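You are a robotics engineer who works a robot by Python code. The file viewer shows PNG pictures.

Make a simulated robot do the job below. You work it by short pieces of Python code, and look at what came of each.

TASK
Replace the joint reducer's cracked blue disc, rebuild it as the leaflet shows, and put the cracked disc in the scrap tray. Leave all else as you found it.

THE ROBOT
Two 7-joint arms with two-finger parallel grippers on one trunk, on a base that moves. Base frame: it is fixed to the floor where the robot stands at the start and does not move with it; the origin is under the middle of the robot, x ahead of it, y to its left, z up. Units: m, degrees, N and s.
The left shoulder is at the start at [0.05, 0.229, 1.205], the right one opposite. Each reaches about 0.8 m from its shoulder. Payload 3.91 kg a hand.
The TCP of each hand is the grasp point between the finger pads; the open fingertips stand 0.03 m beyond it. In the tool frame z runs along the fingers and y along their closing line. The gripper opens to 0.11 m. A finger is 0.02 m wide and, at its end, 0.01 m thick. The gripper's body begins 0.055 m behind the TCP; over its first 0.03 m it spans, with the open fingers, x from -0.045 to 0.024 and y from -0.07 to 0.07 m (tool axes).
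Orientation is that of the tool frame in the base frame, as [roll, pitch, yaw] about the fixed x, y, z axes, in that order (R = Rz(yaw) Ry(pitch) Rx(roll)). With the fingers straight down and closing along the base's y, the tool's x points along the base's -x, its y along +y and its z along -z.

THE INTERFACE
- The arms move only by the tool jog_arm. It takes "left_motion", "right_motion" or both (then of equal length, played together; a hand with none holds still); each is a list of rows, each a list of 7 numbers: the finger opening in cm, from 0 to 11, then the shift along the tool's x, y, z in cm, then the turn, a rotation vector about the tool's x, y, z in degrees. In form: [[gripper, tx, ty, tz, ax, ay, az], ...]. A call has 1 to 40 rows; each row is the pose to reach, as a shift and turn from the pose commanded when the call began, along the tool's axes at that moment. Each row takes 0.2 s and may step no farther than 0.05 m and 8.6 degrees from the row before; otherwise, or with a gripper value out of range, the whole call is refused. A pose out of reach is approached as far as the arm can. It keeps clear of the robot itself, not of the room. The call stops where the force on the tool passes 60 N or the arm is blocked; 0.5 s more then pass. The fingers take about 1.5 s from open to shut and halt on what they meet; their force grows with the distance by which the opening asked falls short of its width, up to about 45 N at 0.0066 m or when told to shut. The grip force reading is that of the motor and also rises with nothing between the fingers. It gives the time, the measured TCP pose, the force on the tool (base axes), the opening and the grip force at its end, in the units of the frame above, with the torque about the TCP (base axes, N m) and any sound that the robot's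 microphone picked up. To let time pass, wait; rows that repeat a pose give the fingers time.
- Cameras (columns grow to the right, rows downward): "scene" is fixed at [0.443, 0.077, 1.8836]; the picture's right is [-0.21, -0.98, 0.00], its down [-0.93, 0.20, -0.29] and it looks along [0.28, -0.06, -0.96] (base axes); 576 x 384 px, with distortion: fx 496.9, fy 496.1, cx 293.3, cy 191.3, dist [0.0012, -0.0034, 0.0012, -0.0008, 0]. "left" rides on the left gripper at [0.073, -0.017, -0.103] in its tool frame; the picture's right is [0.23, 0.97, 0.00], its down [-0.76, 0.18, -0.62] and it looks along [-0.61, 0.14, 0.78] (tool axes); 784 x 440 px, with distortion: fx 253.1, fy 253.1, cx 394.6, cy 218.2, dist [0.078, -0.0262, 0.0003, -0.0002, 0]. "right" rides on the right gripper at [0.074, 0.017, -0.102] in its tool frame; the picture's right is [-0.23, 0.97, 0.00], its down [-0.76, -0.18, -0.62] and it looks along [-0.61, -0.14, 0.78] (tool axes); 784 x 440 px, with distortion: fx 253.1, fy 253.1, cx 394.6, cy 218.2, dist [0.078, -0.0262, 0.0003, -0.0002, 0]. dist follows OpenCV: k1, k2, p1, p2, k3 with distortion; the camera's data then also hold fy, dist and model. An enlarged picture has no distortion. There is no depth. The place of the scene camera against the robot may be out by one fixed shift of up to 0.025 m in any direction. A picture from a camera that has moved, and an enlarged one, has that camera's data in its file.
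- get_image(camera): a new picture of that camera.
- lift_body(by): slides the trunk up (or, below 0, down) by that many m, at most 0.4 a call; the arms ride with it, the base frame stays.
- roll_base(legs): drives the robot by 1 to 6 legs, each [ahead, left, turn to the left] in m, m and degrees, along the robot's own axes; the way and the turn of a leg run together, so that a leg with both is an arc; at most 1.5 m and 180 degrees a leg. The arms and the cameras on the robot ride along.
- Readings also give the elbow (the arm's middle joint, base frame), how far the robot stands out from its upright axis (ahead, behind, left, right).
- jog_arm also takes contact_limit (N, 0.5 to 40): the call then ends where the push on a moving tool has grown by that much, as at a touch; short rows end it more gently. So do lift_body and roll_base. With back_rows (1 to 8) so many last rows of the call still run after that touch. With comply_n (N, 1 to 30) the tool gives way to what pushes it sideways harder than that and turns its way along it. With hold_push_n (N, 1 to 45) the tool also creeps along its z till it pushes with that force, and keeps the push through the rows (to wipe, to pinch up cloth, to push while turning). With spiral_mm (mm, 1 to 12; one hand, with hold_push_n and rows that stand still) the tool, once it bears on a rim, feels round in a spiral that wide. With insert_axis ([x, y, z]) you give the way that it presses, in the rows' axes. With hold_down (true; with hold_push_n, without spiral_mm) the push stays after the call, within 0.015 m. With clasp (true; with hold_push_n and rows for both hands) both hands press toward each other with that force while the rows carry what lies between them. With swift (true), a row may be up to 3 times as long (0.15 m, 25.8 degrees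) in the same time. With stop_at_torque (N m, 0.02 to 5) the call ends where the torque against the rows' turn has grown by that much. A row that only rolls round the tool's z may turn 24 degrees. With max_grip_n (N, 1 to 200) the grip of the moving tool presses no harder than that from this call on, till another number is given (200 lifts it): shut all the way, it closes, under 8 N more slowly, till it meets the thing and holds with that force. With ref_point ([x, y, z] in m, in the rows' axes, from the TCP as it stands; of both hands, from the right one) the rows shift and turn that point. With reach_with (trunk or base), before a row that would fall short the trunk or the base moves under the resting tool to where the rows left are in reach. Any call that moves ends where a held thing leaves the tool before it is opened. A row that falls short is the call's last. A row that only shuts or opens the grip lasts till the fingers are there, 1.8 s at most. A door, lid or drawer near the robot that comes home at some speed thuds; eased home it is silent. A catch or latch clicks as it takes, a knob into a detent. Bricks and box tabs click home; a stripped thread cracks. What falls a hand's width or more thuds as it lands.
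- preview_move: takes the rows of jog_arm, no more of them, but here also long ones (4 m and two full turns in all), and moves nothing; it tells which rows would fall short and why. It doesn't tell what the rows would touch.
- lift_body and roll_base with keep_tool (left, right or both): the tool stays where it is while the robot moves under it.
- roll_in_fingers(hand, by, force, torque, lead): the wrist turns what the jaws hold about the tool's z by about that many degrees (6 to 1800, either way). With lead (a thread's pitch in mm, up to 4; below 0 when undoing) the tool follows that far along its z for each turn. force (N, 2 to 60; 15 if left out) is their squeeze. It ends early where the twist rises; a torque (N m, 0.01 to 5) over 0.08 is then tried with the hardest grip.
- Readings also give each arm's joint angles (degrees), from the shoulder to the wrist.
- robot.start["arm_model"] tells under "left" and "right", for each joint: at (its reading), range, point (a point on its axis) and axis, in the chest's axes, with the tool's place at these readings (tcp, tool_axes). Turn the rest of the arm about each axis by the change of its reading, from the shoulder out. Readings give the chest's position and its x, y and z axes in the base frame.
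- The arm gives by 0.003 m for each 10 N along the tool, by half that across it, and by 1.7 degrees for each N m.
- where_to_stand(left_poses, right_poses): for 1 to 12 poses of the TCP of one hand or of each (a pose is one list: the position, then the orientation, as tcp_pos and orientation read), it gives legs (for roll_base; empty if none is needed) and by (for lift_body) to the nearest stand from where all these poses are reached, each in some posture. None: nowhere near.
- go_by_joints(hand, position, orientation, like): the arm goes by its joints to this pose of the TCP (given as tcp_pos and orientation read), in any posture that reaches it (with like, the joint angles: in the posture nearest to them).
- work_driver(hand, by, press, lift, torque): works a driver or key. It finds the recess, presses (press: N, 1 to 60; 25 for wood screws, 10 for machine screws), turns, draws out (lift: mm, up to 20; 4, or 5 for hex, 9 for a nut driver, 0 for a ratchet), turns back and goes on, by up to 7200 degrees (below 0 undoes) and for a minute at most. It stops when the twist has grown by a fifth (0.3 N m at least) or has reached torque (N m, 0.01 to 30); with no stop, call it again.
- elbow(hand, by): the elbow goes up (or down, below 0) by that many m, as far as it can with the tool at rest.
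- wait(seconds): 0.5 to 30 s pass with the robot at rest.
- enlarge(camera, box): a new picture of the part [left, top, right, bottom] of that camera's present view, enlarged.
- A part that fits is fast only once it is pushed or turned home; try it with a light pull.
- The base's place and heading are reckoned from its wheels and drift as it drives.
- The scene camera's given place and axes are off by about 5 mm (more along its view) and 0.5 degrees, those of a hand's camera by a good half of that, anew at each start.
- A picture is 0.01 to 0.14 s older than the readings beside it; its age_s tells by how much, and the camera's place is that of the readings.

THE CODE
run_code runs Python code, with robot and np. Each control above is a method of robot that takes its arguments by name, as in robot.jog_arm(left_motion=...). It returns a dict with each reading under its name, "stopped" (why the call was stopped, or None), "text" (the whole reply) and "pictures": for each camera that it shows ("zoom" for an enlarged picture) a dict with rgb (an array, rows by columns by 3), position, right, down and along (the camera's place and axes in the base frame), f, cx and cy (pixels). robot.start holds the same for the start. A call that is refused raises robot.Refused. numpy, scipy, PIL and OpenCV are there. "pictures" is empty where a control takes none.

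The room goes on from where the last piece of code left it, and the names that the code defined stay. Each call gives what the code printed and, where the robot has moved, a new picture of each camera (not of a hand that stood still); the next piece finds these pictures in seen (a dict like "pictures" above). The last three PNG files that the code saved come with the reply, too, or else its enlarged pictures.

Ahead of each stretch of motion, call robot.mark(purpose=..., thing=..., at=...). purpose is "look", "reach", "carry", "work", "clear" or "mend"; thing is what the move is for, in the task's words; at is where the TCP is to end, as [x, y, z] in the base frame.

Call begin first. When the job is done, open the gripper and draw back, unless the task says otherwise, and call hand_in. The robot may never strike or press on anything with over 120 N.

Request:
begin()

```text
The code runs in /workdir/runs/start0.
t: 0.0
left_tcp_pos: [0.3887, 0.149, 1.0915]
left_orientation: [180.0, 0.1, -179.9]
left_contact_force: [0.3, 0.1, 0.5]
left_wrist_torque: [0.01, 0.01, 0.02]
left_opening: 0.11
left_grip_force: 0.1
left_joint angles: [112.5, 43.0, -101.3, 116.0, -73.5, 86.8, -108.9]
left_elbow: [0.2725, 0.4286, 1.2908]
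right_tcp_pos: [0.3902, -0.1456, 1.1604]
right_orientation: [180.0, 0.1, 180.0]
right_contact_force: [0.5, 0.1, 0.0]
right_wrist_torque: [0.0, 0.01, 0.0]
right_opening: 0.11
right_grip_force: 0.1
right_joint angles: [91.2, 37.2, -63.3, 110.7, -78.6, 115.2, -103.7]
right_elbow: [0.3053, -0.3999, 1.2207]
trunk travel left (down, up): [-0.425, 0.078]
robot x, y, heading: [-0.0018, 0.0009, 0.3]
stands out: [0.435, 0.295, 0.489, 0.471]
chest position: [-0.0004, -0.0002, 1.2048]
chest axes: [[1.0, 0.0, 0.0], [0.0, 1.0, 0.0], [0.0, 0.0, 1.0]]
at 0 s; pictures: scene, right, left
```

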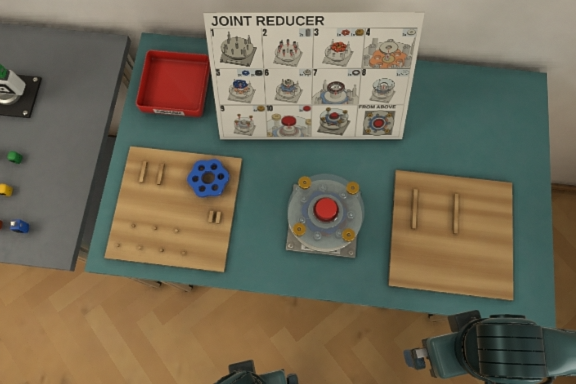

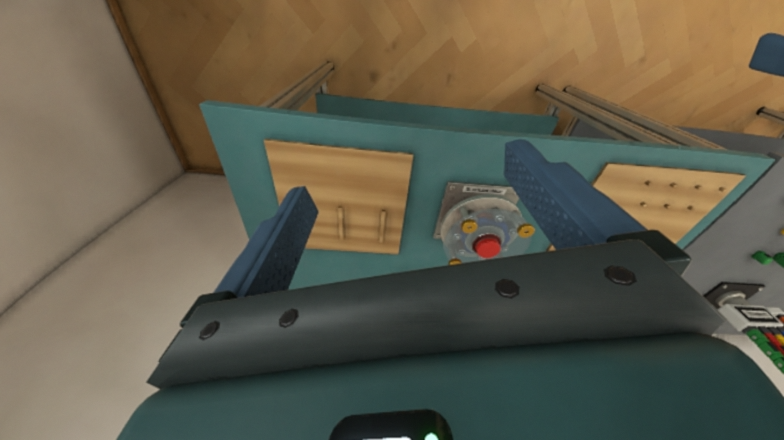

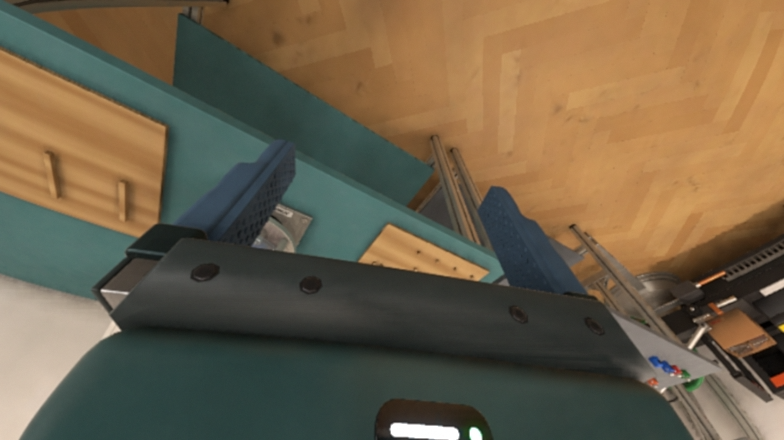

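```python
from PIL import Image
import cv2
print(robot.start.keys())
print(robot.start['arm_model'])
def save(p,name): Image.fromarray(p['rgb']).save(name)
r=robot.enlarge(camera='scene',box=[200,5,430,150]); save(r['pictures']['zoom'],'leaf.png'); print(r['pictures']['zoom']['rgb'].shape)
print({k:v for k,v in r['pictures']['zoom'].items() if k!='rgb'})
r=robot.enlarge(camera='scene',box=[270,160,385,270]); save(r['pictures']['zoom'],'red.png')
r=robot.enlarge(camera='scene',box=[95,135,255,280]); save(r['pictures']['zoom'],'board.png')
```

```text
dict_keys(['stopped', 'text', 't', 'left_tcp_pos', 'left_orientation', 'left_contact_force', 'left_wrist_torque', 'left_opening', 'left_grip_force', 'left_joint angles', 'left_elbow', 'right_tcp_pos', 'right_orientation', 'right_contact_force', 'right_wrist_torque', 'right_opening', 'right_grip_force', 'right_joint angles', 'right_elbow', 'trunk travel left (down, up)', 'robot x, y, heading', 'stands out', 'chest position', 'chest axes', 'pictures', 'arm_model'])
{'left': {'at': [112.5, 42.97, -101.26, 116.05, -73.49, 86.8, -108.91], 'range': [[-66.0, 170.0], [-23.0, 147.0], [-147.0, 147.0], [2.0, 144.0], [-164.0, 164.0], [-115.0, 115.0], [-172.0, 172.0]], 'point': [[0.05, 0.1646, 0.0], [0.05, 0.229, 0.0], [0.1129, 0.2924, 0.026], [0.2734, 0.426, 0.0883], [0.3229, 0.3413, 0.0887], [0.3892, 0.1487, 0.0774], [0.3893, 0.1487, 0.0224]], 'axis': [[0.0, -1.0, 0.0], [-0.3826, 0.0, 0.9239], [-0.676, -0.6817, -0.28], [0.2523, 0.1429, -0.957], [-0.3252, 0.944, 0.0552], [0.9455, 0.3257, 0.0009], [-0.0011, 0.0003, 1.0]], 'slides': [False, False, False, False, False, False, False], 'tcp': [0.3894, 0.1486, -0.1126], 'tool_axes': [[-1.0, -0.0016, -0.0011], [-0.0016, 1.0, -0.0003], [0.0011, -0.0003, -1.0]]}, 'right': {'at': [91.25, 37.21, -63.29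, 110.72, -78.58, 115.16, -103.71], 'range': [[-66.0, 170.0], [-23.0, 147.0], [-147.0, 147.0], [2.0, 144.0], [-164.0, 164.0], [-115.0, 115.0], [-172.0, 172.0]], 'point': [[0.05, -0.1646, 0.0], [0.05, -0.229, 0.0], [0.124, -0.2852, 0.0016], [0.3074, -0.4022, 0.0146], [0.3467, -0.3241, 0.059], [0.3904, -0.1447, 0.1457], [0.3904, -0.1447, 0.0907]], 'axis': [[0.0, -1.0, 0.0], [0.0217, 0.0, -0.9998], [0.7962, -0.6048, 0.0173], [-0.2912, -0.358, 0.8872], [0.2144, 0.8794, 0.4252], [-0.9715, 0.2369, -0.0001], [0.0001, 0.0, -1.0]], 'slides': [False, False, False, False, False, False, False], 'tcp': [0.3904, -0.1447, -0.0443], 'tool_axes': [[-1.0, 0.0, -0.0001], [0.0, 1.0, 0.0], [0.0001, 0.0, -1.0]]}}
(384, 576, 3)
{'position': array([0.443 , 0.077 , 1.8836]), 'right': array([-0.2134, -0.977 ,  0.    ]), 'down': array([-0.9347,  0.2042, -0.2909]), 'along': array([ 0.2842, -0.0621, -0.9567]), 'f': 1243.0, 'cx': 233.2, 'cy': 477.4, 'age_s': 0.058}
at 0 s; pictures: leaf.png, red.png, board.png
```

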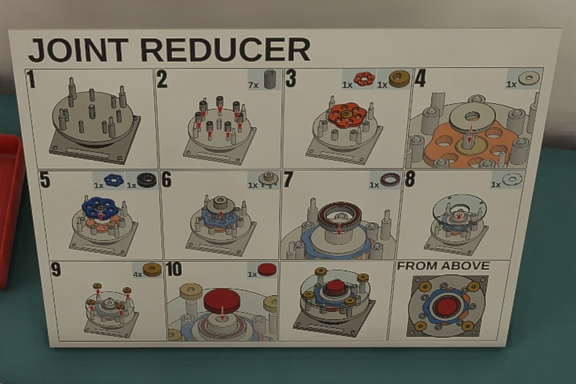

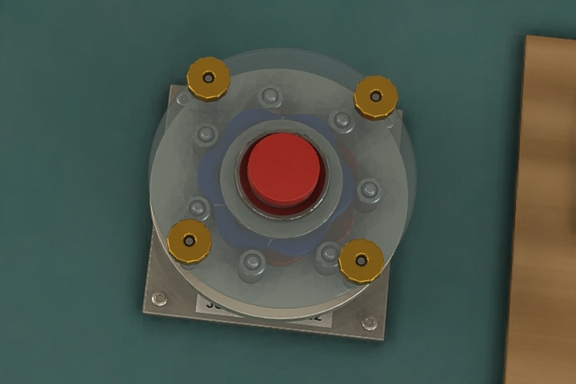

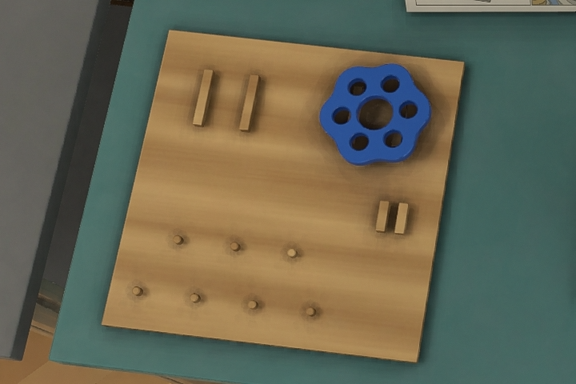

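```python
def Z(cam,box,name=None):
    r=robot.enlarge(camera=cam,box=box); p=r['pictures']['zoom']
    if name: save(p,name)
    return p
def grid(ps,name,nc=2):
    ims=[p['rgb'] for p in ps]
    h=max(i.shape[0] for i in ims); w=max(i.shape[1] for i in ims)
    nr=(len(ims)+nc-1)//nc
    G=np.zeros((nr*h,nc*w,3),np.uint8)
    for k,i in enumerate(ims):
        G[(k//nc)*h:(k//nc)*h+i.shape[0],(k%nc)*w:(k%nc)*w+i.shape[1]]=i
    Image.fromarray(G).save(name)
ps=[Z('scene',b) for b in ([205,25,265,70],[255,25,315,70],[308,25,368,70],[360,25,420,70])]
grid(ps,'l1.png')
ps=[Z('scene',b) for b in ([208,64,268,109],[258,64,318,109],[308,64,368,109],[358,64,418,109])]
grid(ps,'l2.png')
ps=[Z('scene',b) for b in ([212,100,272,143],[260,100,320,143],[305,100,365,143],[352,100,412,143])]
grid(ps,'l3.png')
```

```text
at 0 s; pictures: l1.png, l2.png, l3.png
```

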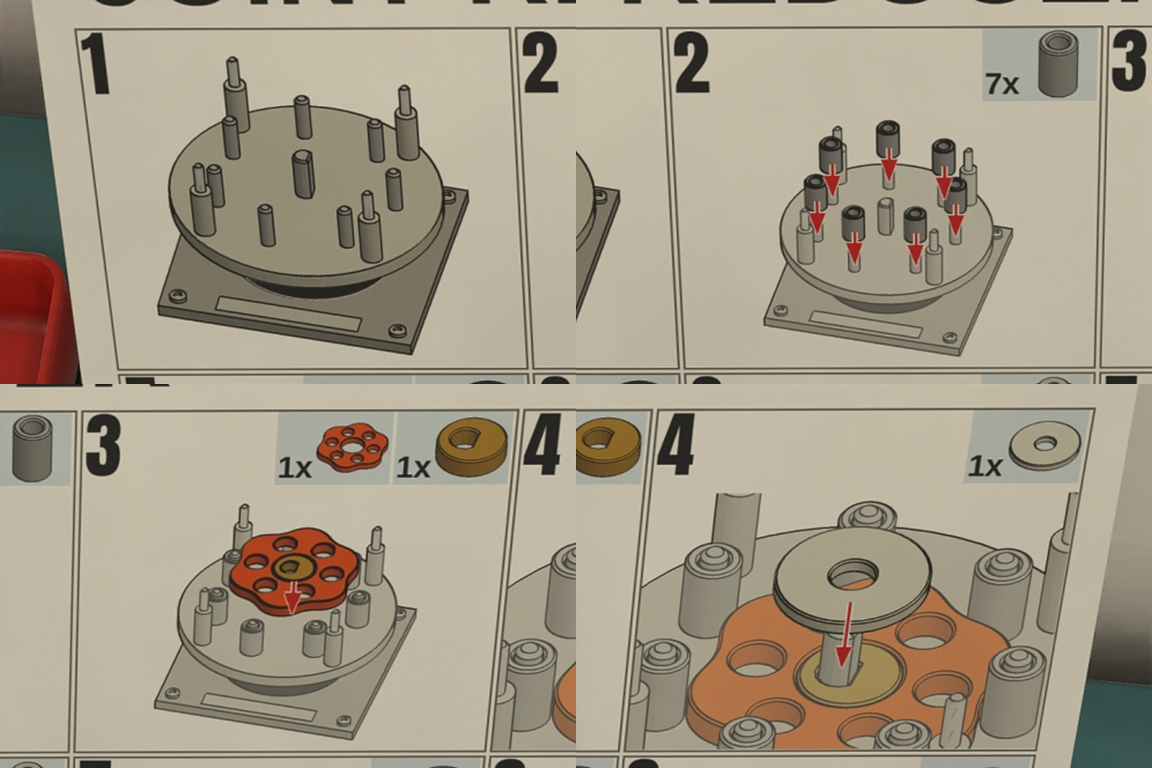

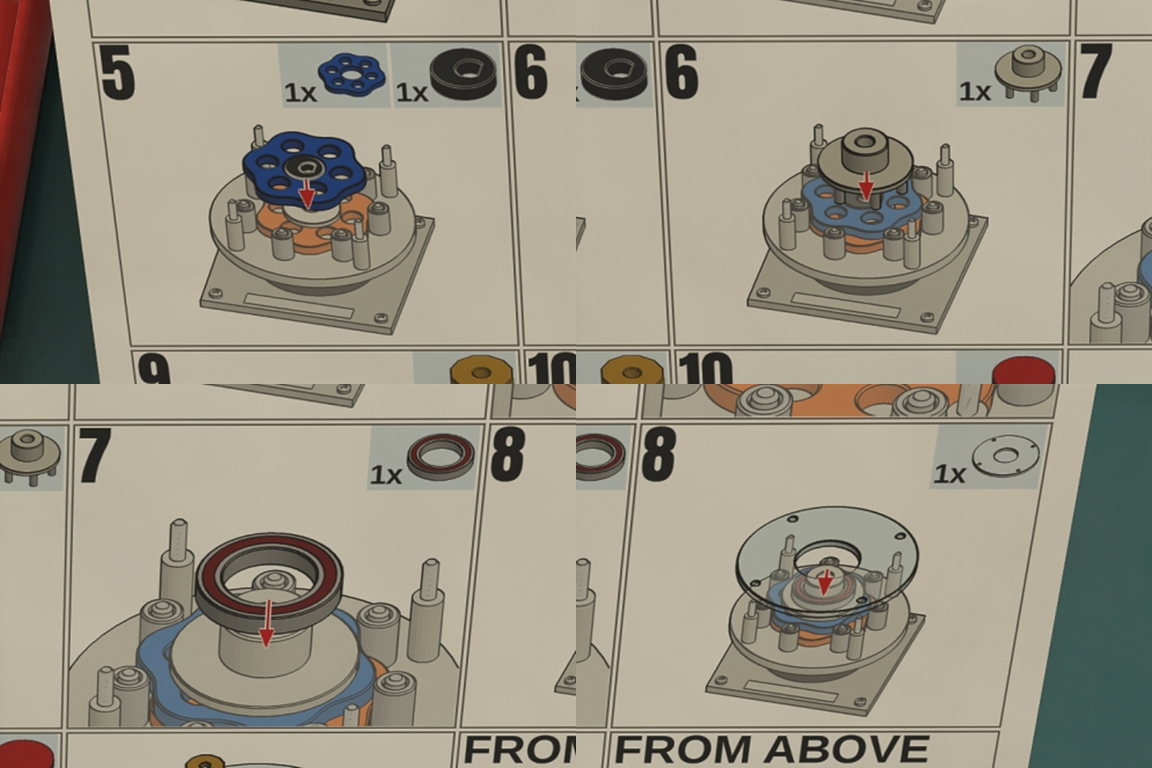

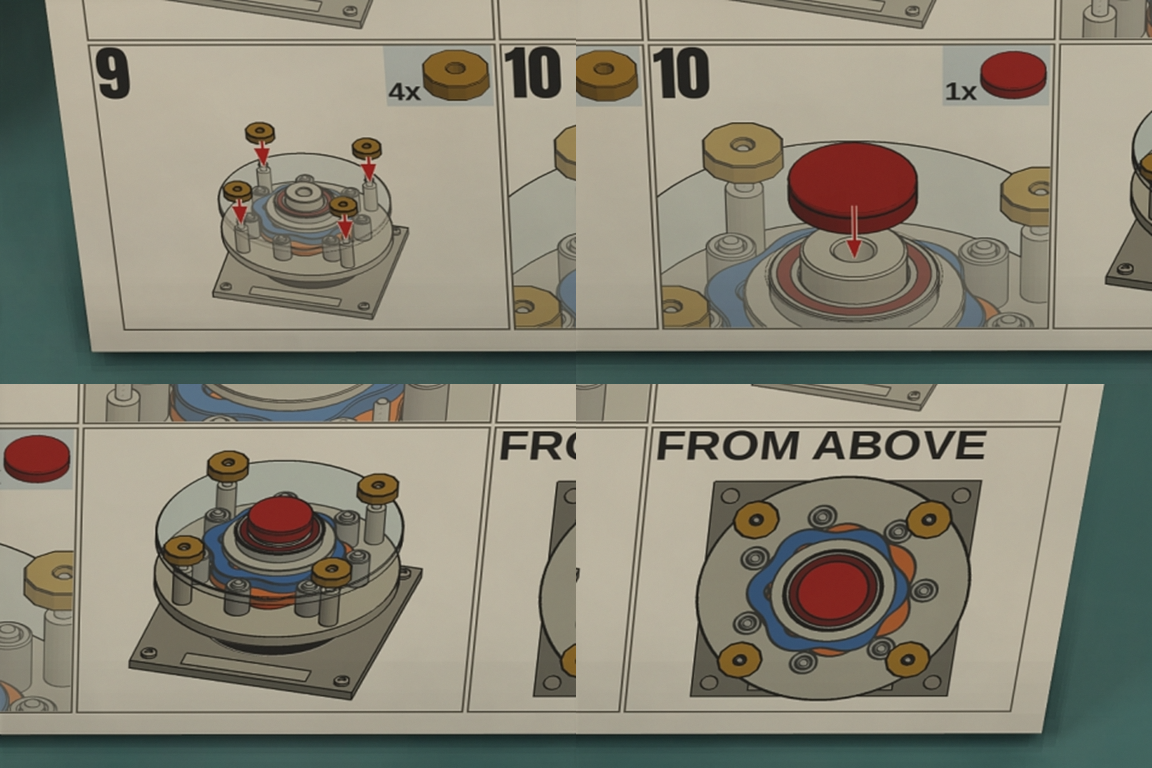

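```python
ps=[Z('scene',b) for b in ([380,160,525,305],[125,40,225,125],[180,150,240,205],[195,195,240,235])]
grid(ps,'a1.png')
ps=[Z('scene',b) for b in ([290,170,335,205],[325,170,370,205],[285,215,330,260],[325,215,370,260])]
grid(ps,'a2.png')
ps=[Z('right',b) for b in ([420,170,550,270],[250,130,430,260],[580,150,760,260])]+[Z('left',[240,190,330,260])]
grid(ps,'a3.png')
```

```text
at 0 s; pictures: a1.png, a2.png, a3.png
```

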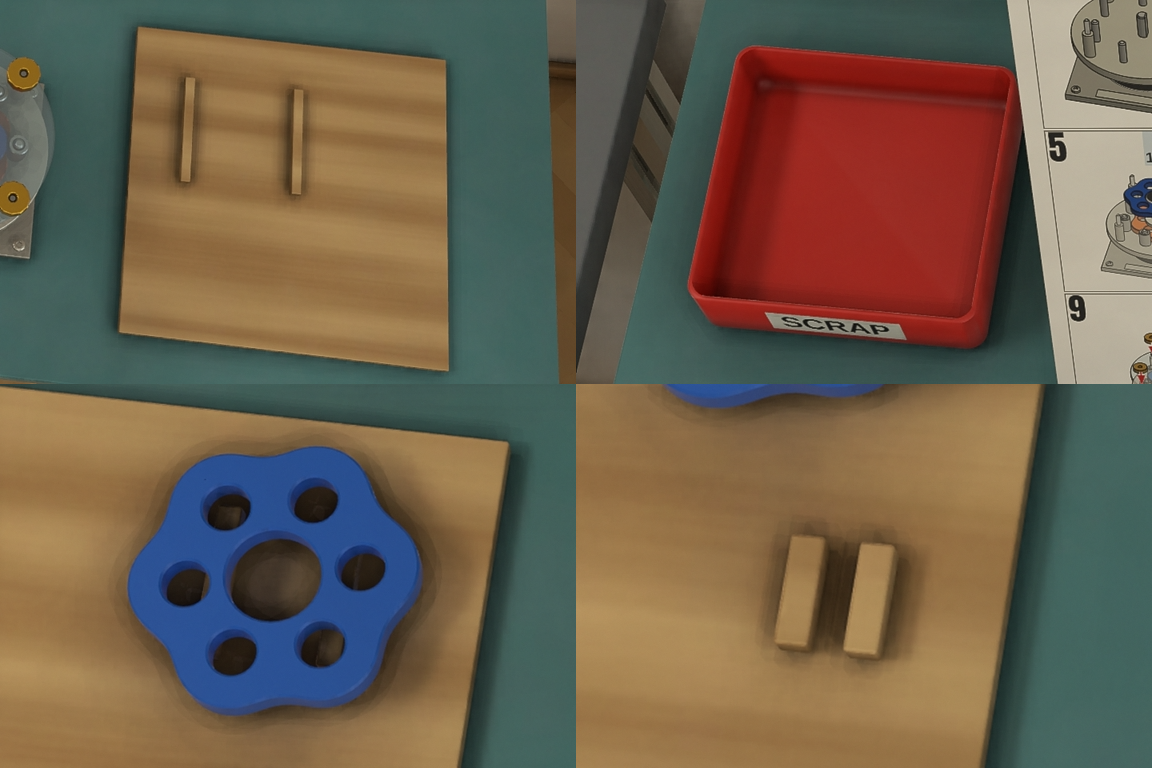

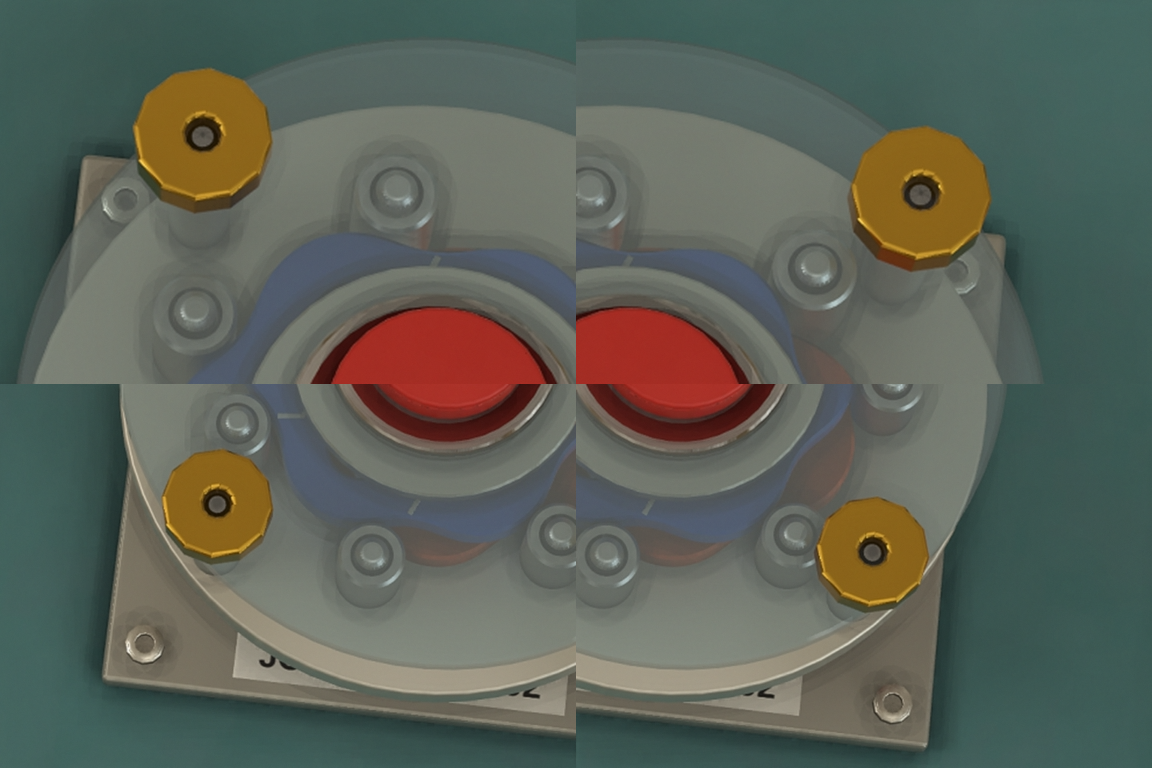

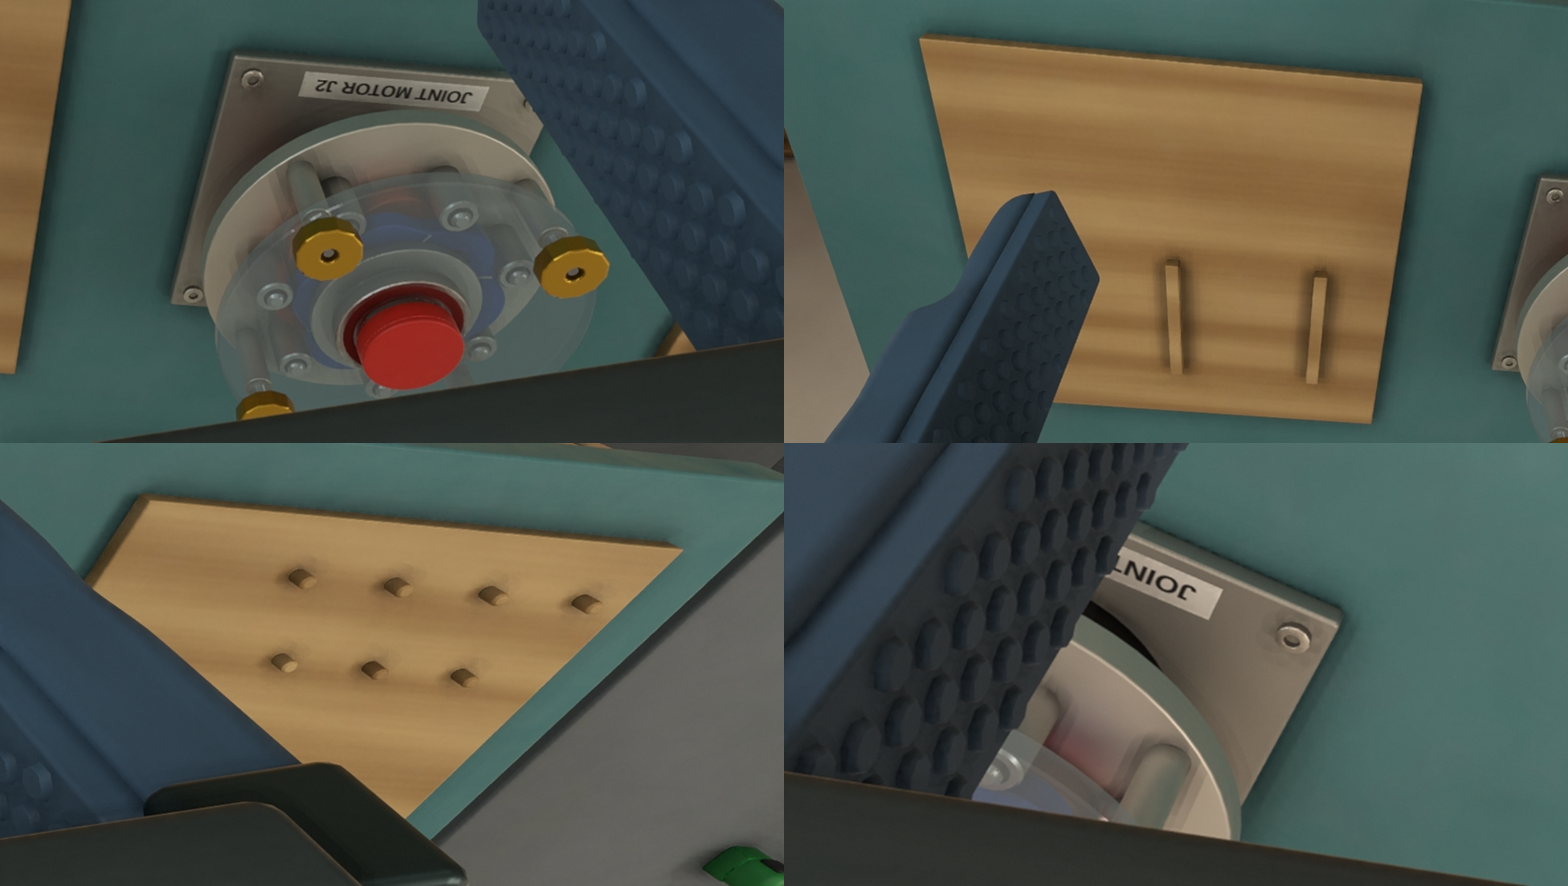

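```python
from scipy.spatial.transform import Rotation as Rot
from scipy.optimize import least_squares
def ray(p,u,v):
    if 'dist' in p and p['dist'] is not None:
        K=np.array([[p['f'],0,p['cx']],[0,p.get('fy',p['f']),p['cy']],[0,0,1]])
        x,y=cv2.undistortPoints(np.array([[[u,v]]],float),K,np.array(p['dist'],float))[0,0]
    else:
        x=(u-p['cx'])/p['f']; y=(v-p['cy'])/p['f']
    d=np.array(p['right'])*x+np.array(p['down'])*y+np.array(p['along'])
    return np.array(p['position'],float),d/np.linalg.norm(d)
def onz(p,u,v,z):
    o,d=ray(p,u,v); return o+d*(z-o[2])/d[2]
def proj(p,X):
    X=np.atleast_2d(X)-np.array(p['position'])
    c=np.stack([X@p['right'],X@p['down'],X@p['along']],1)
    if 'dist' in p and p['dist'] is not None:
        K=np.array([[p['f'],0,p['cx']],[0,p.get('fy',p['f']),p['cy']],[0,0,1]])
        return cv2.projectPoints(c,np.zeros(3),np.zeros(3),K,np.array(p['dist'],float))[0][:,0]
    return np.stack([c[:,0]/c[:,2]*p['f']+p['cx'],c[:,1]/c[:,2]*p['f']+p['cy']],1)
def tri(obs):
    A=np.zeros((3,3));b=np.zeros(3);R=[]
    for p,u,v in obs:
        o,d=ray(p,u,v);M=np.eye(3)-np.outer(d,d);A+=M;b+=M@o;R.append((o,M))
    X=np.linalg.solve(A,b)
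    return X,[np.linalg.norm(M@(X-o)) for o,M in R]
np.set_printoptions(precision=4,suppress=True,linewidth=160)
S0=Z('scene',[270,160,385,270],'s0.png')
R0=Z('right',[420,170,550,270],'r0.png')
print({k:v for k,v in S0.items() if k!='rgb'});print({k:v for k,v in R0.items() if k!='rgb'})
for n,a,b in [('nut near right',(361,260),(329,254)),('nut near left',(189,241),(574,271)),('cap',(283.5,168),(411,350)),('screw near right',(370,323),(252,77))]:
    print(n,tri([(S0,*a),(R0,*b)]))
print(seen.keys() if 'seen' in globals() else None)
print({k:v for k,v in robot.start['pictures']['right'].items() if k!='rgb'})
```

```text
{'position': array([0.443 , 0.077 , 1.8836]), 'right': array([-0.2134, -0.977 ,  0.    ]), 'down': array([-0.9347,  0.2042, -0.2909]), 'along': array([ 0.2842, -0.0621, -0.9567]), 'f': 1731.7, 'cx': 168.7, 'cy': 109.3, 'age_s': 0.058}
{'position': array([ 0.3179, -0.1271,  1.262 ]), 'right': array([0.2278, 0.9738, 0.    ]), 'down': array([ 0.761, -0.178,  0.624]), 'along': array([ 0.6076, -0.1421, -0.7815]), 'f': 1126.4, 'cx': -2.0, 'cy': 213.8, 'age_s': 0.045}
nut near right (array([ 0.6148, -0.0693,  0.9411]), [np.float64(0.00043978443666866876), np.float64(0.0004397844366686926)])
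nut near left (array([0.6458, 0.0215, 0.94  ]), [np.float64(0.0004782385182844898), np.float64(0.0004782385182844694)])
cap (array([ 0.6754, -0.0395,  0.9401]), [np.float64(0.0006699477800271406), np.float64(0.0006699477800271162)])
screw near right (array([ 0.5932, -0.0796,  0.846 ]), [np.float64(0.0007306323471307402), np.float64(0.0007306323471307024)])
dict_keys(['scene', 'right', 'left'])
{'position': array([ 0.3179, -0.1271,  1.262 ]), 'right': array([0.2278, 0.9738, 0.    ]), 'down': array([ 0.761, -0.178,  0.624]), 'along': array([ 0.6076, -0.1421, -0.7815]), 'f': 253.1, 'cx': 394.6, 'cy': 218.2, 'fy': 253.1, 'dist': array([ 0.078 , -0.0262,  0.0003, -0.0002,  0.    ]), 'model': 'radial', 'age_s': 0.045}
at 0 s; pictures: s0.png, r0.png
```

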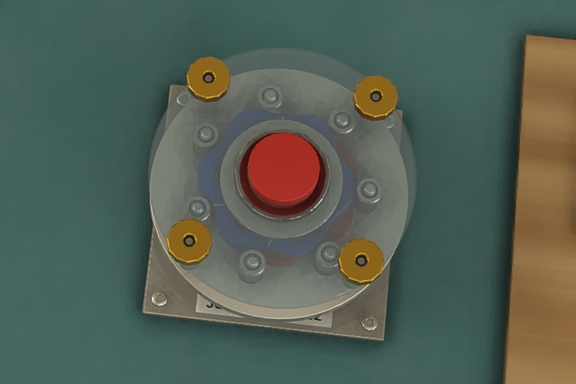

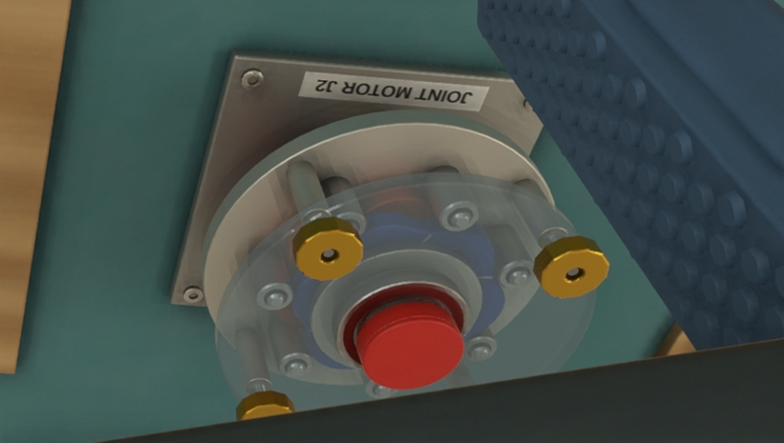

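```python
SC=robot.get_image(camera='scene')['pictures']['scene']
RC=robot.start['pictures']['right']; LC=robot.start['pictures']['left']
print('table corner R', tri([(RC,200,103),(SC,557,332)]))
print('table corner L', tri([(RC,772,155),(SC,87,272)]), tri([(LC,504,275),(SC,87,272)]), tri([(LC,504,275),(RC,772,155)]))
for n,uv in dict(tl=(87,272),tm=(390,309),bl=(141,33),br=(547,72),rb1=(389,285),rb2=(513,299),rb3=(513,183),rb4=(396,170),lb1=(103,258),lb2=(225,271),lb3=(242,157),lb4=(130,146),blue=(208,177),tray=(175,82),leafL=(220,139),leafR=(403,139)).items():
    print(n,onz(SC,*uv,0.84))
RB=Z('right',[250,130,430,260]); SB=Z('scene',[380,160,525,305]); LB=Z('left',[0,100,200,260],'lb.png')
print(tri([(RB,920-784,38),(SB,449,371)]),tri([(RB,1421-784,83),(SB,119,332)]),tri([(RB,1372-784,422),(SB,138,27)]))
big=cv2.resize(SC['rgb'],None,fx=2.5,fy=2.5,interpolation=cv2.INTER_CUBIC);Image.fromarray(big).save('sc.png')
p=Z('scene',[360,68,410,105],'p8.png')
```

```text
table corner R (array([ 0.355 , -0.437 ,  0.8521]), [np.float64(0.00683055004572177), np.float64(0.0068305500457218485)])
table corner L (array([0.6731, 0.4752, 0.825 ]), [np.float64(0.0034192041244811345), np.float64(0.0034192041244809793)]) (array([0.6742, 0.4561, 0.852 ]), [np.float64(0.008190038621344289), np.float64(0.008190038621344268)]) (array([0.6362, 0.4136, 0.8795]), [np.float64(0.00854829310422855), np.float64(0.008548293104228407)])
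tl [0.6728 0.4679 0.84  ]
tm [ 0.4645 -0.1304  0.84  ]
bl [1.226  0.2848 0.84  ]
br [ 0.9144 -0.6424  0.84  ]
rb1 [ 0.5118 -0.1414  0.84  ]
rb2 [ 0.4298 -0.3835  0.84  ]
rb3 [ 0.6685 -0.469   0.84  ]
rb4 [ 0.7528 -0.2247  0.84  ]
lb1 [0.695  0.4322 0.84  ]
lb2 [0.613 0.186 0.84 ]
lb3 [0.8562 0.1044 0.84  ]
lb4 [0.9364 0.3464 0.84  ]
blue [0.8257 0.1867 0.84  ]
tray [1.0756 0.2236 0.84  ]
leafL [0.9098 0.1451 0.84  ]
leafR [ 0.8213 -0.2605  0.84  ]
(array([ 0.4289, -0.3764,  0.8498]), [np.float64(0.003076285676025948), np.float64(0.0030762856760258492)]) (array([ 0.5107, -0.1394,  0.8458]), [np.float64(0.0001527915189958681), np.float64(0.00015279151899578344)]) (array([ 0.7508, -0.2207,  0.8442]), [np.float64(0.002348005223234454), np.float64(0.0023480052232345535)])
at 0 s; pictures: lb.png, sc.png, p8.png
```

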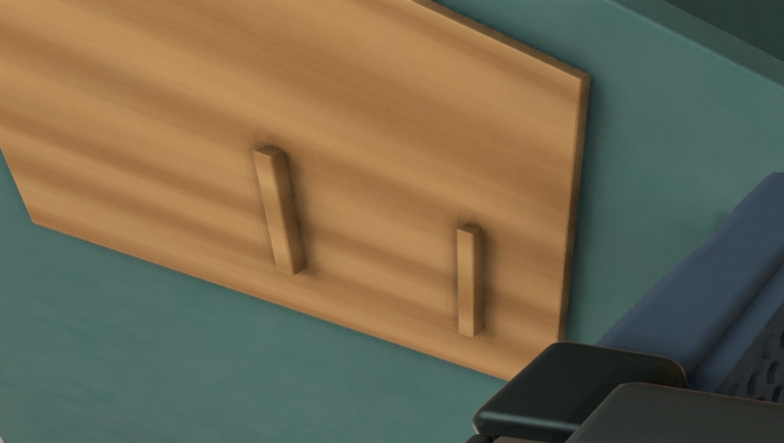

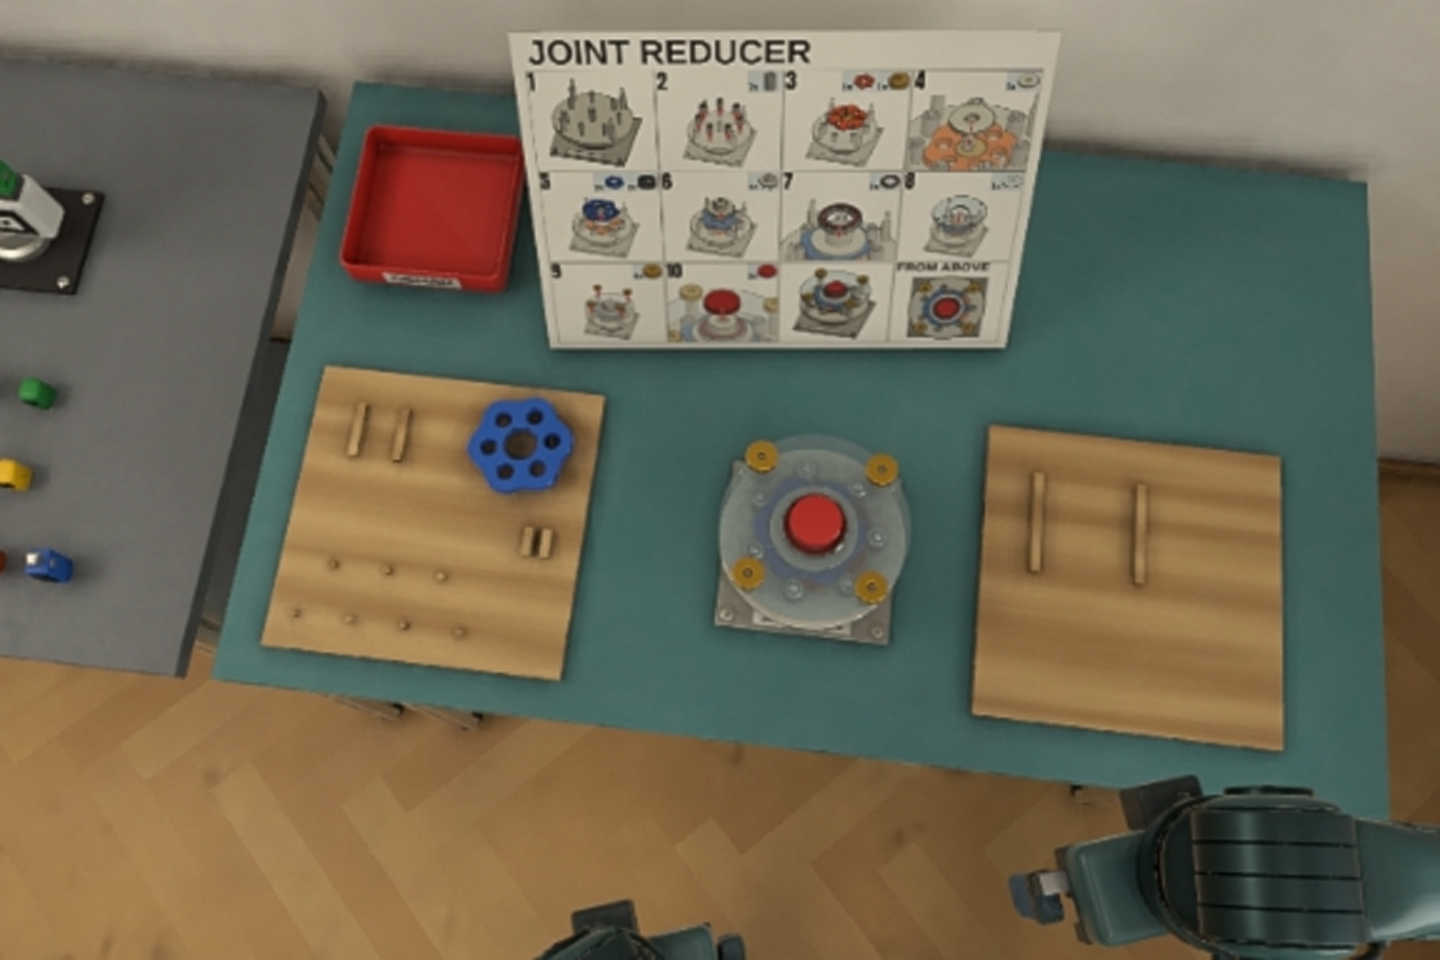

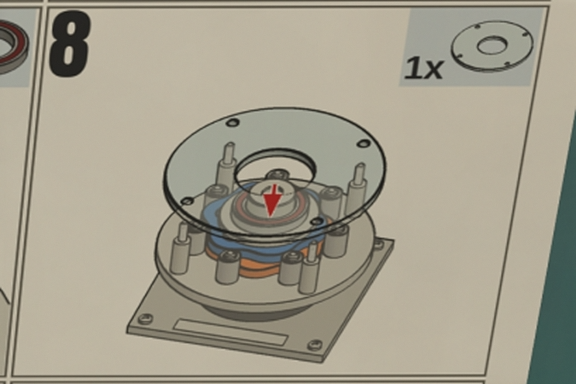

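```python
AM=robot.start['arm_model']
def FK(h,q,full=False):
    m=AM[h];R=np.eye(3);t=np.zeros(3);pts=[]
    for i in range(7):
        a=np.array(m['axis'][i]);a=a/np.linalg.norm(a);p=np.array(m['point'][i])
        pts.append(R@p+t)
        Ri=Rot.from_rotvec(a*np.radians(q[i]-m['at'][i])).as_matrix()
        t=R@(p-Ri@p)+t;R=R@Ri
    P=R@np.array(m['tcp'])+t;Rt=R@np.array(m['tool_axes']).T
    return (P,Rt,pts) if full else (P,Rt)
def IK(h,P,R,q0,w=0.002):
    rg=np.array(AM[h]['range']);q0=np.clip(np.array(q0,float),rg[:,0]+1,rg[:,1]-1)
    def f(q):
        p,r=FK(h,q);return np.r_[(p-P)*100,Rot.from_matrix(r@R.T).as_rotvec()*20,(q-q0)*w]
    s=least_squares(f,q0,bounds=(rg[:,0],rg[:,1]));return s.x,np.linalg.norm(s.fun[:6])
def Rdown(yaw): return Rot.from_euler('xyz',[180,0,180+yaw],degrees=True).as_matrix()
# hand-hand triangulation on right board
RBp=lambda u,v:(RB,u-784,v)
print('corner',tri([RBp(1421,83),(LB,583,77)]))
print('corner far R',tri([(LB,33,222),(SB,446,61)]))
print('rail1 near',tri([RBp(1320,277),(LB,468,231)]),tri([RBp(1320,277),(SB,185,181)]),tri([(LB,468,231),(SB,185,181)]))
print('rail1 far',tri([RBp(1312,383),(LB,466,336)]),tri([RBp(1312,383),(SB,190,78)]))
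print('rail2 near',tri([RBp(1171,266),(LB,263,153)]),tri([RBp(1171,266),(SB,296,193)]))
print('rail2 far',tri([RBp(1176,374),(LB,284,274)]),tri([RBp(1176,374),(SB,298,90)]))
o=[180,0,161]
print(robot.where_to_stand(left_poses=[[0.675,-0.04,0.95]+o,[0.826,0.187,0.89]+o],right_poses=[[0.675,-0.04,0.95]+o,[0.64,-0.30,0.88]+o])['text'])
print(robot.where_to_stand(left_poses=[[1.06,0.225,0.89]+o])['text'])
for h,P in [('right',[0.5,0,0.95-1.205]),('right',[0.55,-0.05,0.95-1.205]),('right',[0.45,0.05,0.95-1.205]),('right',[0.42,-0.25,0.87-1.205]),('left',[0.5,0,0.92-1.205]),('left',[0.57,0.26,0.88-1.205]),('left',[0.57,0.38,0.88-1.205])]:
    print(h,P,IK(h,np.array(P),Rdown(0),AM[h]['at']))
```

```text
corner (array([ 0.5127, -0.1397,  0.8366]), [np.float64(0.00203643747376183), np.float64(0.002036437473761868)])
corner far R (array([ 0.6707, -0.4679,  0.8369]), [np.float64(0.001719752115234501), np.float64(0.0017197521152345324)])
rail1 near (array([ 0.617 , -0.2211,  0.8455]), [np.float64(0.0018314570285318528), np.float64(0.0018314570285317456)]) (array([ 0.6144, -0.2207,  0.8527]), [np.float64(0.0012019613067050787), np.float64(0.0012019613067050037)]) (array([ 0.6169, -0.2244,  0.8421]), [np.float64(0.0008460870553507906), np.float64(0.0008460870553506964)])
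rail1 far (array([ 0.6971, -0.2474,  0.8497]), [np.float64(0.0015582198785299957), np.float64(0.0015582198785303802)]) (array([ 0.6965, -0.2482,  0.8533]), [np.float64(0.0018104620040652305), np.float64(0.0018104620040653328)])
rail2 near (array([ 0.5879, -0.3044,  0.8469]), [np.float64(0.001897891891195532), np.float64(0.0018978918911955564)]) (array([ 0.5862, -0.3038,  0.8533]), [np.float64(0.0018010087472414191), np.float64(0.0018010087472415779)])
rail2 far (array([ 0.6692, -0.3311,  0.8499]), [np.float64(0.0014780987383715908), np.float64(0.001478098738371403)]) (array([ 0.6679, -0.3314,  0.8539]), [np.float64(0.001855305584623143), np.float64(0.0018553055846231845)])
legs: [[0.3, 0.0, 0.0]]
by: 0.0
legs: [[0.375, 0.225, 0.0], [0.0, 0.0, -60.0]]
by: -0.1
right [0.5, 0, -0.2550000000000001] (array([  77.2292,    9.6834,  -83.1692,   74.7399, -103.3668,   91.081 , -115.8353]), np.float64(0.0009050706697253188))
right [0.55, -0.05, -0.2550000000000001] (array([  78.3628,   12.2806,  -82.4637,   65.36  , -102.4207,   89.7608, -127.6561]), np.float64(0.0013291067848094724))
right [0.45, 0.05, -0.2550000000000001] (array([  76.388 ,    4.6448,  -84.2947,   80.3244, -104.1561,   92.1248, -105.2749]), np.float64(0.0007473498018381544))
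right [0.42, -0.25, -0.3350000000000001] (array([  62.9208,   54.8092,  -82.7773,  106.2931, -109.2055,   80.0226, -127.8256]), np.float64(0.000866154030444421))
left [0.5, 0, -0.28500000000000003] (array([  89.9453,    7.5514, -108.2781,   73.1612,  -84.588 ,   72.5084, -115.2161]), np.float64(0.0010912949854489686))
left [0.57, 0.26, -0.32500000000000007] (array([  85.681 ,   33.3347, -109.8212,   64.1726,  -83.3568,   68.4796, -149.7932]), np.float64(0.001708629661160678))
left [0.57, 0.38, -0.32500000000000007] (array([  84.2698,   41.9971, -108.7177,   55.7136,  -80.4948,   69.0261, -167.3399]), np.float64(0.002432305314112479))
at 0 s; pictures: scene
```

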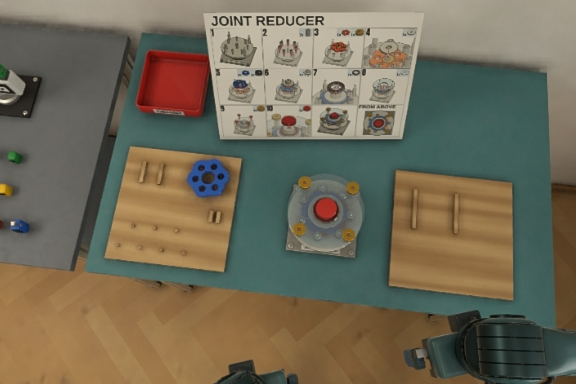

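```python
TH=np.radians(-19.0)
U=np.array([np.cos(TH),np.sin(TH),0]);V=np.array([-np.sin(TH),np.cos(TH),0]);ZZ=np.array([0,0,1.])
def W(u,v,z): return U*u+V*v+ZZ*z
def T(P): P=np.asarray(P); return np.array([P@U,P@V,P[2]])
tgt=W(0.18,0.19,0)[:2]
th=TH-np.radians(0.3)
Vm=np.array([[np.sin(th)/th,-(1-np.cos(th))/th],[(1-np.cos(th))/th,np.sin(th)/th]])
al=np.linalg.solve(Vm,tgt-np.array([-0.0018,0.0009]));print(al)
robot.mark(purpose='reach',thing='joint reducer',at=list(W(0.57,0.045,1.16)))
r=robot.roll_base(legs=[[float(al[0]),float(al[1]),float(np.degrees(th))]]);print(r['text'])
ST=r
```

```text
[0.2114 0.1584]
t: 2.4
left_tcp_pos: [0.6482, 0.13, 1.0929]
left_orientation: [-180.0, 0.0, 160.4]
left_contact_force: [-0.5, 0.3, 0.4]
left_wrist_torque: [-0.02, 0.01, 0.01]
left_opening: 0.11
left_grip_force: 0.0
left_joint angles: [112.5, 43.0, -101.3, 116.1, -73.5, 86.8, -108.9]
left_elbow: [0.6329, 0.4317, 1.2925]
right_tcp_pos: [0.5493, -0.1466, 1.1603]
right_orientation: [-179.9, 0.0, 160.3]
right_contact_force: [0.7, -0.3, -0.1]
right_wrist_torque: [-0.01, 0.0, -0.03]
right_opening: 0.11
right_grip_force: 0.0
right_joint angles: [91.2, 37.2, -63.3, 110.7, -78.6, 115.2, -103.7]
right_elbow: [0.3857, -0.3623, 1.2206]
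trunk travel left (down, up): [-0.425, 0.078]
robot x, y, heading: [0.2279, 0.1224, -19.8]
stands out: [0.436, 0.295, 0.49, 0.471]
chest position: [0.2321, 0.1221, 1.205]
chest axes: [[0.9416, -0.3367, -0.0004], [0.3367, 0.9416, -0.0002], [0.0004, 0.0001, 1.0]]
at 2 s; pictures: scene, right, left
```

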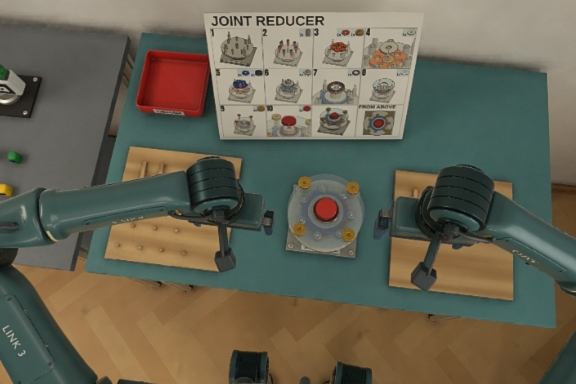

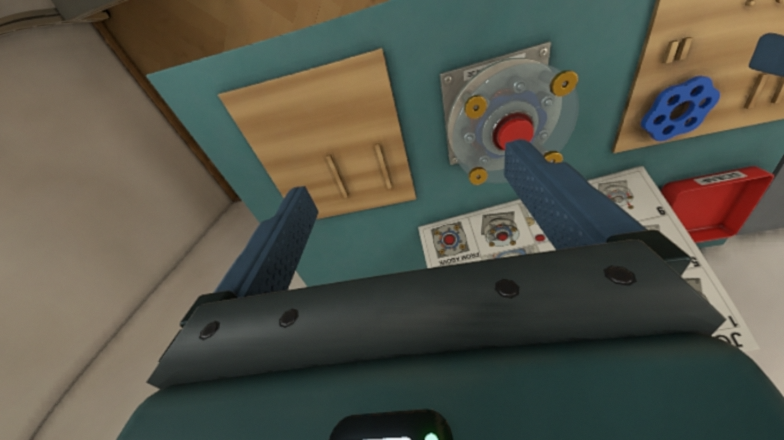

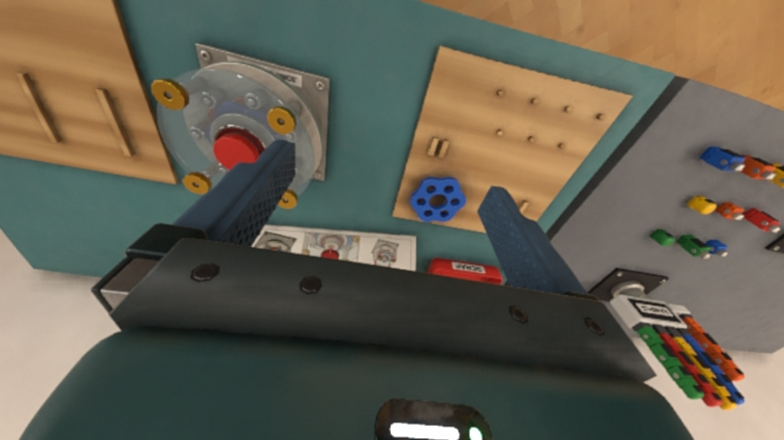

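```python
R1=Z('right',[430,35,600,195],'r1.png')
L1=Z('left',[140,35,340,215],'l1.png')
S1=Z('scene',[275,168,375,262],'s1.png')
for p in (R1,L1,S1): print(p['rgb'].shape,{k:v for k,v in p.items() if k!='rgb'})
```

```text
(443, 784, 3) {'position': array([ 0.4854, -0.1054,  1.2624]), 'right': array([ 0.5424,  0.8402, -0.0011]), 'down': array([ 0.6581, -0.424 ,  0.6222]), 'along': array([ 0.5223, -0.3382, -0.7828]), 'f': 723.4, 'cx': 60.1, 'cy': 507.2, 'age_s': 0.032}
(443, 784, 3) {'position': array([0.5721, 0.1385, 1.1951]), 'right': array([0.1141, 0.9934, 0.0006]), 'down': array([ 0.7771, -0.0896,  0.623 ]), 'along': array([ 0.619 , -0.0706, -0.7822]), 'f': 644.6, 'cx': 767.9, 'cy': 451.3, 'age_s': 0.034}
(384, 576, 3) {'position': array([0.4431, 0.077 , 1.8836]), 'right': array([-0.2134, -0.977 ,  0.    ]), 'down': array([-0.9347,  0.2042, -0.2909]), 'along': array([ 0.2842, -0.0621, -0.9567]), 'f': 2026.3, 'cx': 158.5, 'cy': 95.3, 'age_s': 0.079}
at 2 s; pictures: r1.png, l1.png, s1.png
```

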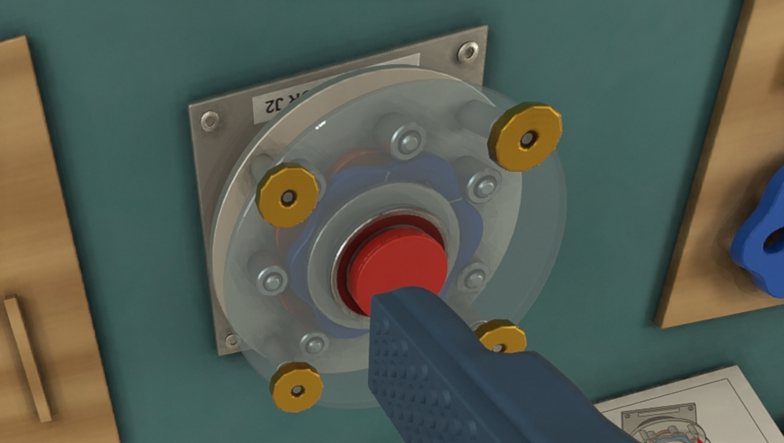

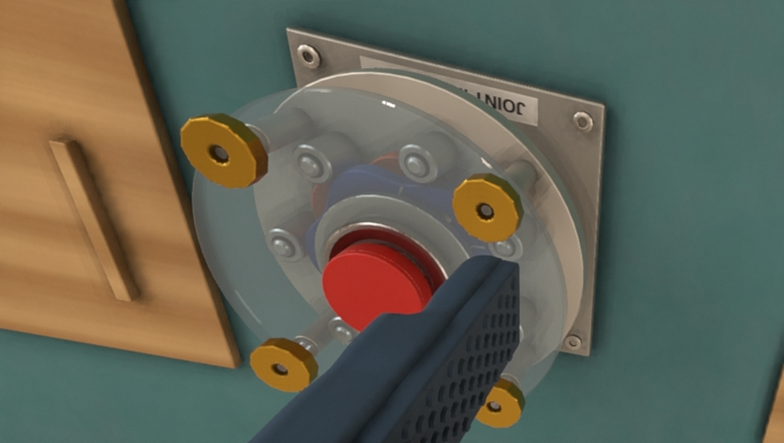

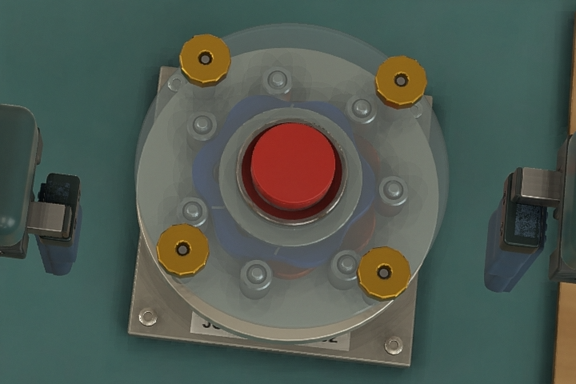

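```python
def full(cam): return robot.get_image(camera=cam)['pictures'][cam]
def Zat(cam,P,w=None,fp=None):
    fp=fp or full(cam); u,v=proj(fp,P)[0]
    H,Wd=fp['rgb'].shape[:2]; w=w or Wd/6; h=w*H/Wd
    u=np.clip(u,w/2,Wd-w/2); v=np.clip(v,h/2,H-h/2)
    p=Z(cam,[float(u-w/2),float(v-h/2),float(u+w/2),float(v+h/2)]); p['cam']=cam; return p
for p,c in ((R1,'right'),(L1,'left'),(S1,'scene'),(R0,'right'),(S0,'scene')): p['cam']=c
obs={'nNR':[(R1,288,197),(L1,221,152),(S1,384,272)],'nNL':[(R1,528,138),(L1,486,210),(S1,183,249)],'nFR':[(R1,297,389),(L1,281,367),(S1,401,80)],'nFL':[(R1,498,347),(L1,495,405),(S1,205,59)],
'sNR':[(R1,210,121),(L1,308,55),(S1,394,345)],'sNL':[(R1,468,51),(L1,583,121),(S1,148,317)],
'p1':[(R1,407,142),(L1,415,162),(S1,257,273)],'p2':[(R1,271,281),(L1,281,244),(S1,394,188)],'p3':[(R1,484,186),(L1,505,247),(S1,193,210)],'p4':[(R1,314,344),(L1,342,332),(S1,362,107)],
'cap':[(R1,402,271),(L1,374,291),(S1,293,164)]}
for k,o in obs.items():
    X,e=tri(o[:2]);X3,e3=tri(o);print(k,X,T(X),np.round(np.array(e)*1e3,1),'|',T(X3),np.round(np.array(e3)*1e3,1))
C0=tri(obs['cap'])[0]
a=Zat('right',tri(obs['nNR'])[0]+[0.01,0.015,0],70);b=Zat('left',tri(obs['nNR'])[0]+[0.01,0.015,0],90)
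c=Zat('right',C0,80);d=Zat('left',C0,100)
grid([a,b,c,d],'g.png')
```

```text
nNR [ 0.6118 -0.0717  0.9372] [0.6018 0.1314 0.9372] [0.9 0.9] | [0.6029 0.1322 0.9371] [0.7 2.1 2.6]
nNL [0.6431 0.0189 0.9379] [0.6019 0.2272 0.9379] [0.6 0.6] | [0.6031 0.2283 0.9372] [0.5 2.  2.4]
nFR [ 0.7015 -0.103   0.9379] [0.6968 0.131  0.9379] [1. 1.] | [0.699  0.1317 0.9367] [0.3 2.7 3. ]
nFL [ 0.7328 -0.0124  0.9381] [0.6969 0.2269 0.9381] [0.6 0.6] | [0.6992 0.2281 0.9363] [0.4 2.4 2.7]
sNR [ 0.5913 -0.0816  0.8416] [0.5856 0.1153 0.8416] [1.1 1.1] | [0.5865 0.1159 0.8417] [0.6 2.1 2.2]
sNL [0.6329 0.0389 0.8414] [0.5857 0.2429 0.8414] [0.4 0.4] | [0.5867 0.2438 0.8406] [0.6 1.7 2.2]
p1 [ 0.6288 -0.0158  0.9104] [0.5996 0.1897 0.9104] [1. 1.] | [0.601  0.1909 0.9099] [0.8 2.6 3.1]
p2 [ 0.6549 -0.0911  0.9109] [0.6489 0.1271 0.9109] [1. 1.] | [0.6508 0.128  0.9101] [0.7 2.9 3.5]
p3 [0.6672 0.0084 0.9103] [0.6281 0.2251 0.9103] [0.3 0.3] | [0.6295 0.2261 0.9093] [0.7 1.8 2.4]
p4 [ 0.6986 -0.0855  0.9124] [0.6883 0.1466 0.9124] [0.6 0.6] | [0.6907 0.1475 0.9109] [0.8 2.6 3.3]
cap [ 0.6697 -0.0407  0.9391] [0.6465 0.1796 0.9391] [0.4 0.4] | [0.6492 0.1804 0.9375] [1.4 2.7 3.8]
at 2 s; pictures: g.png
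```

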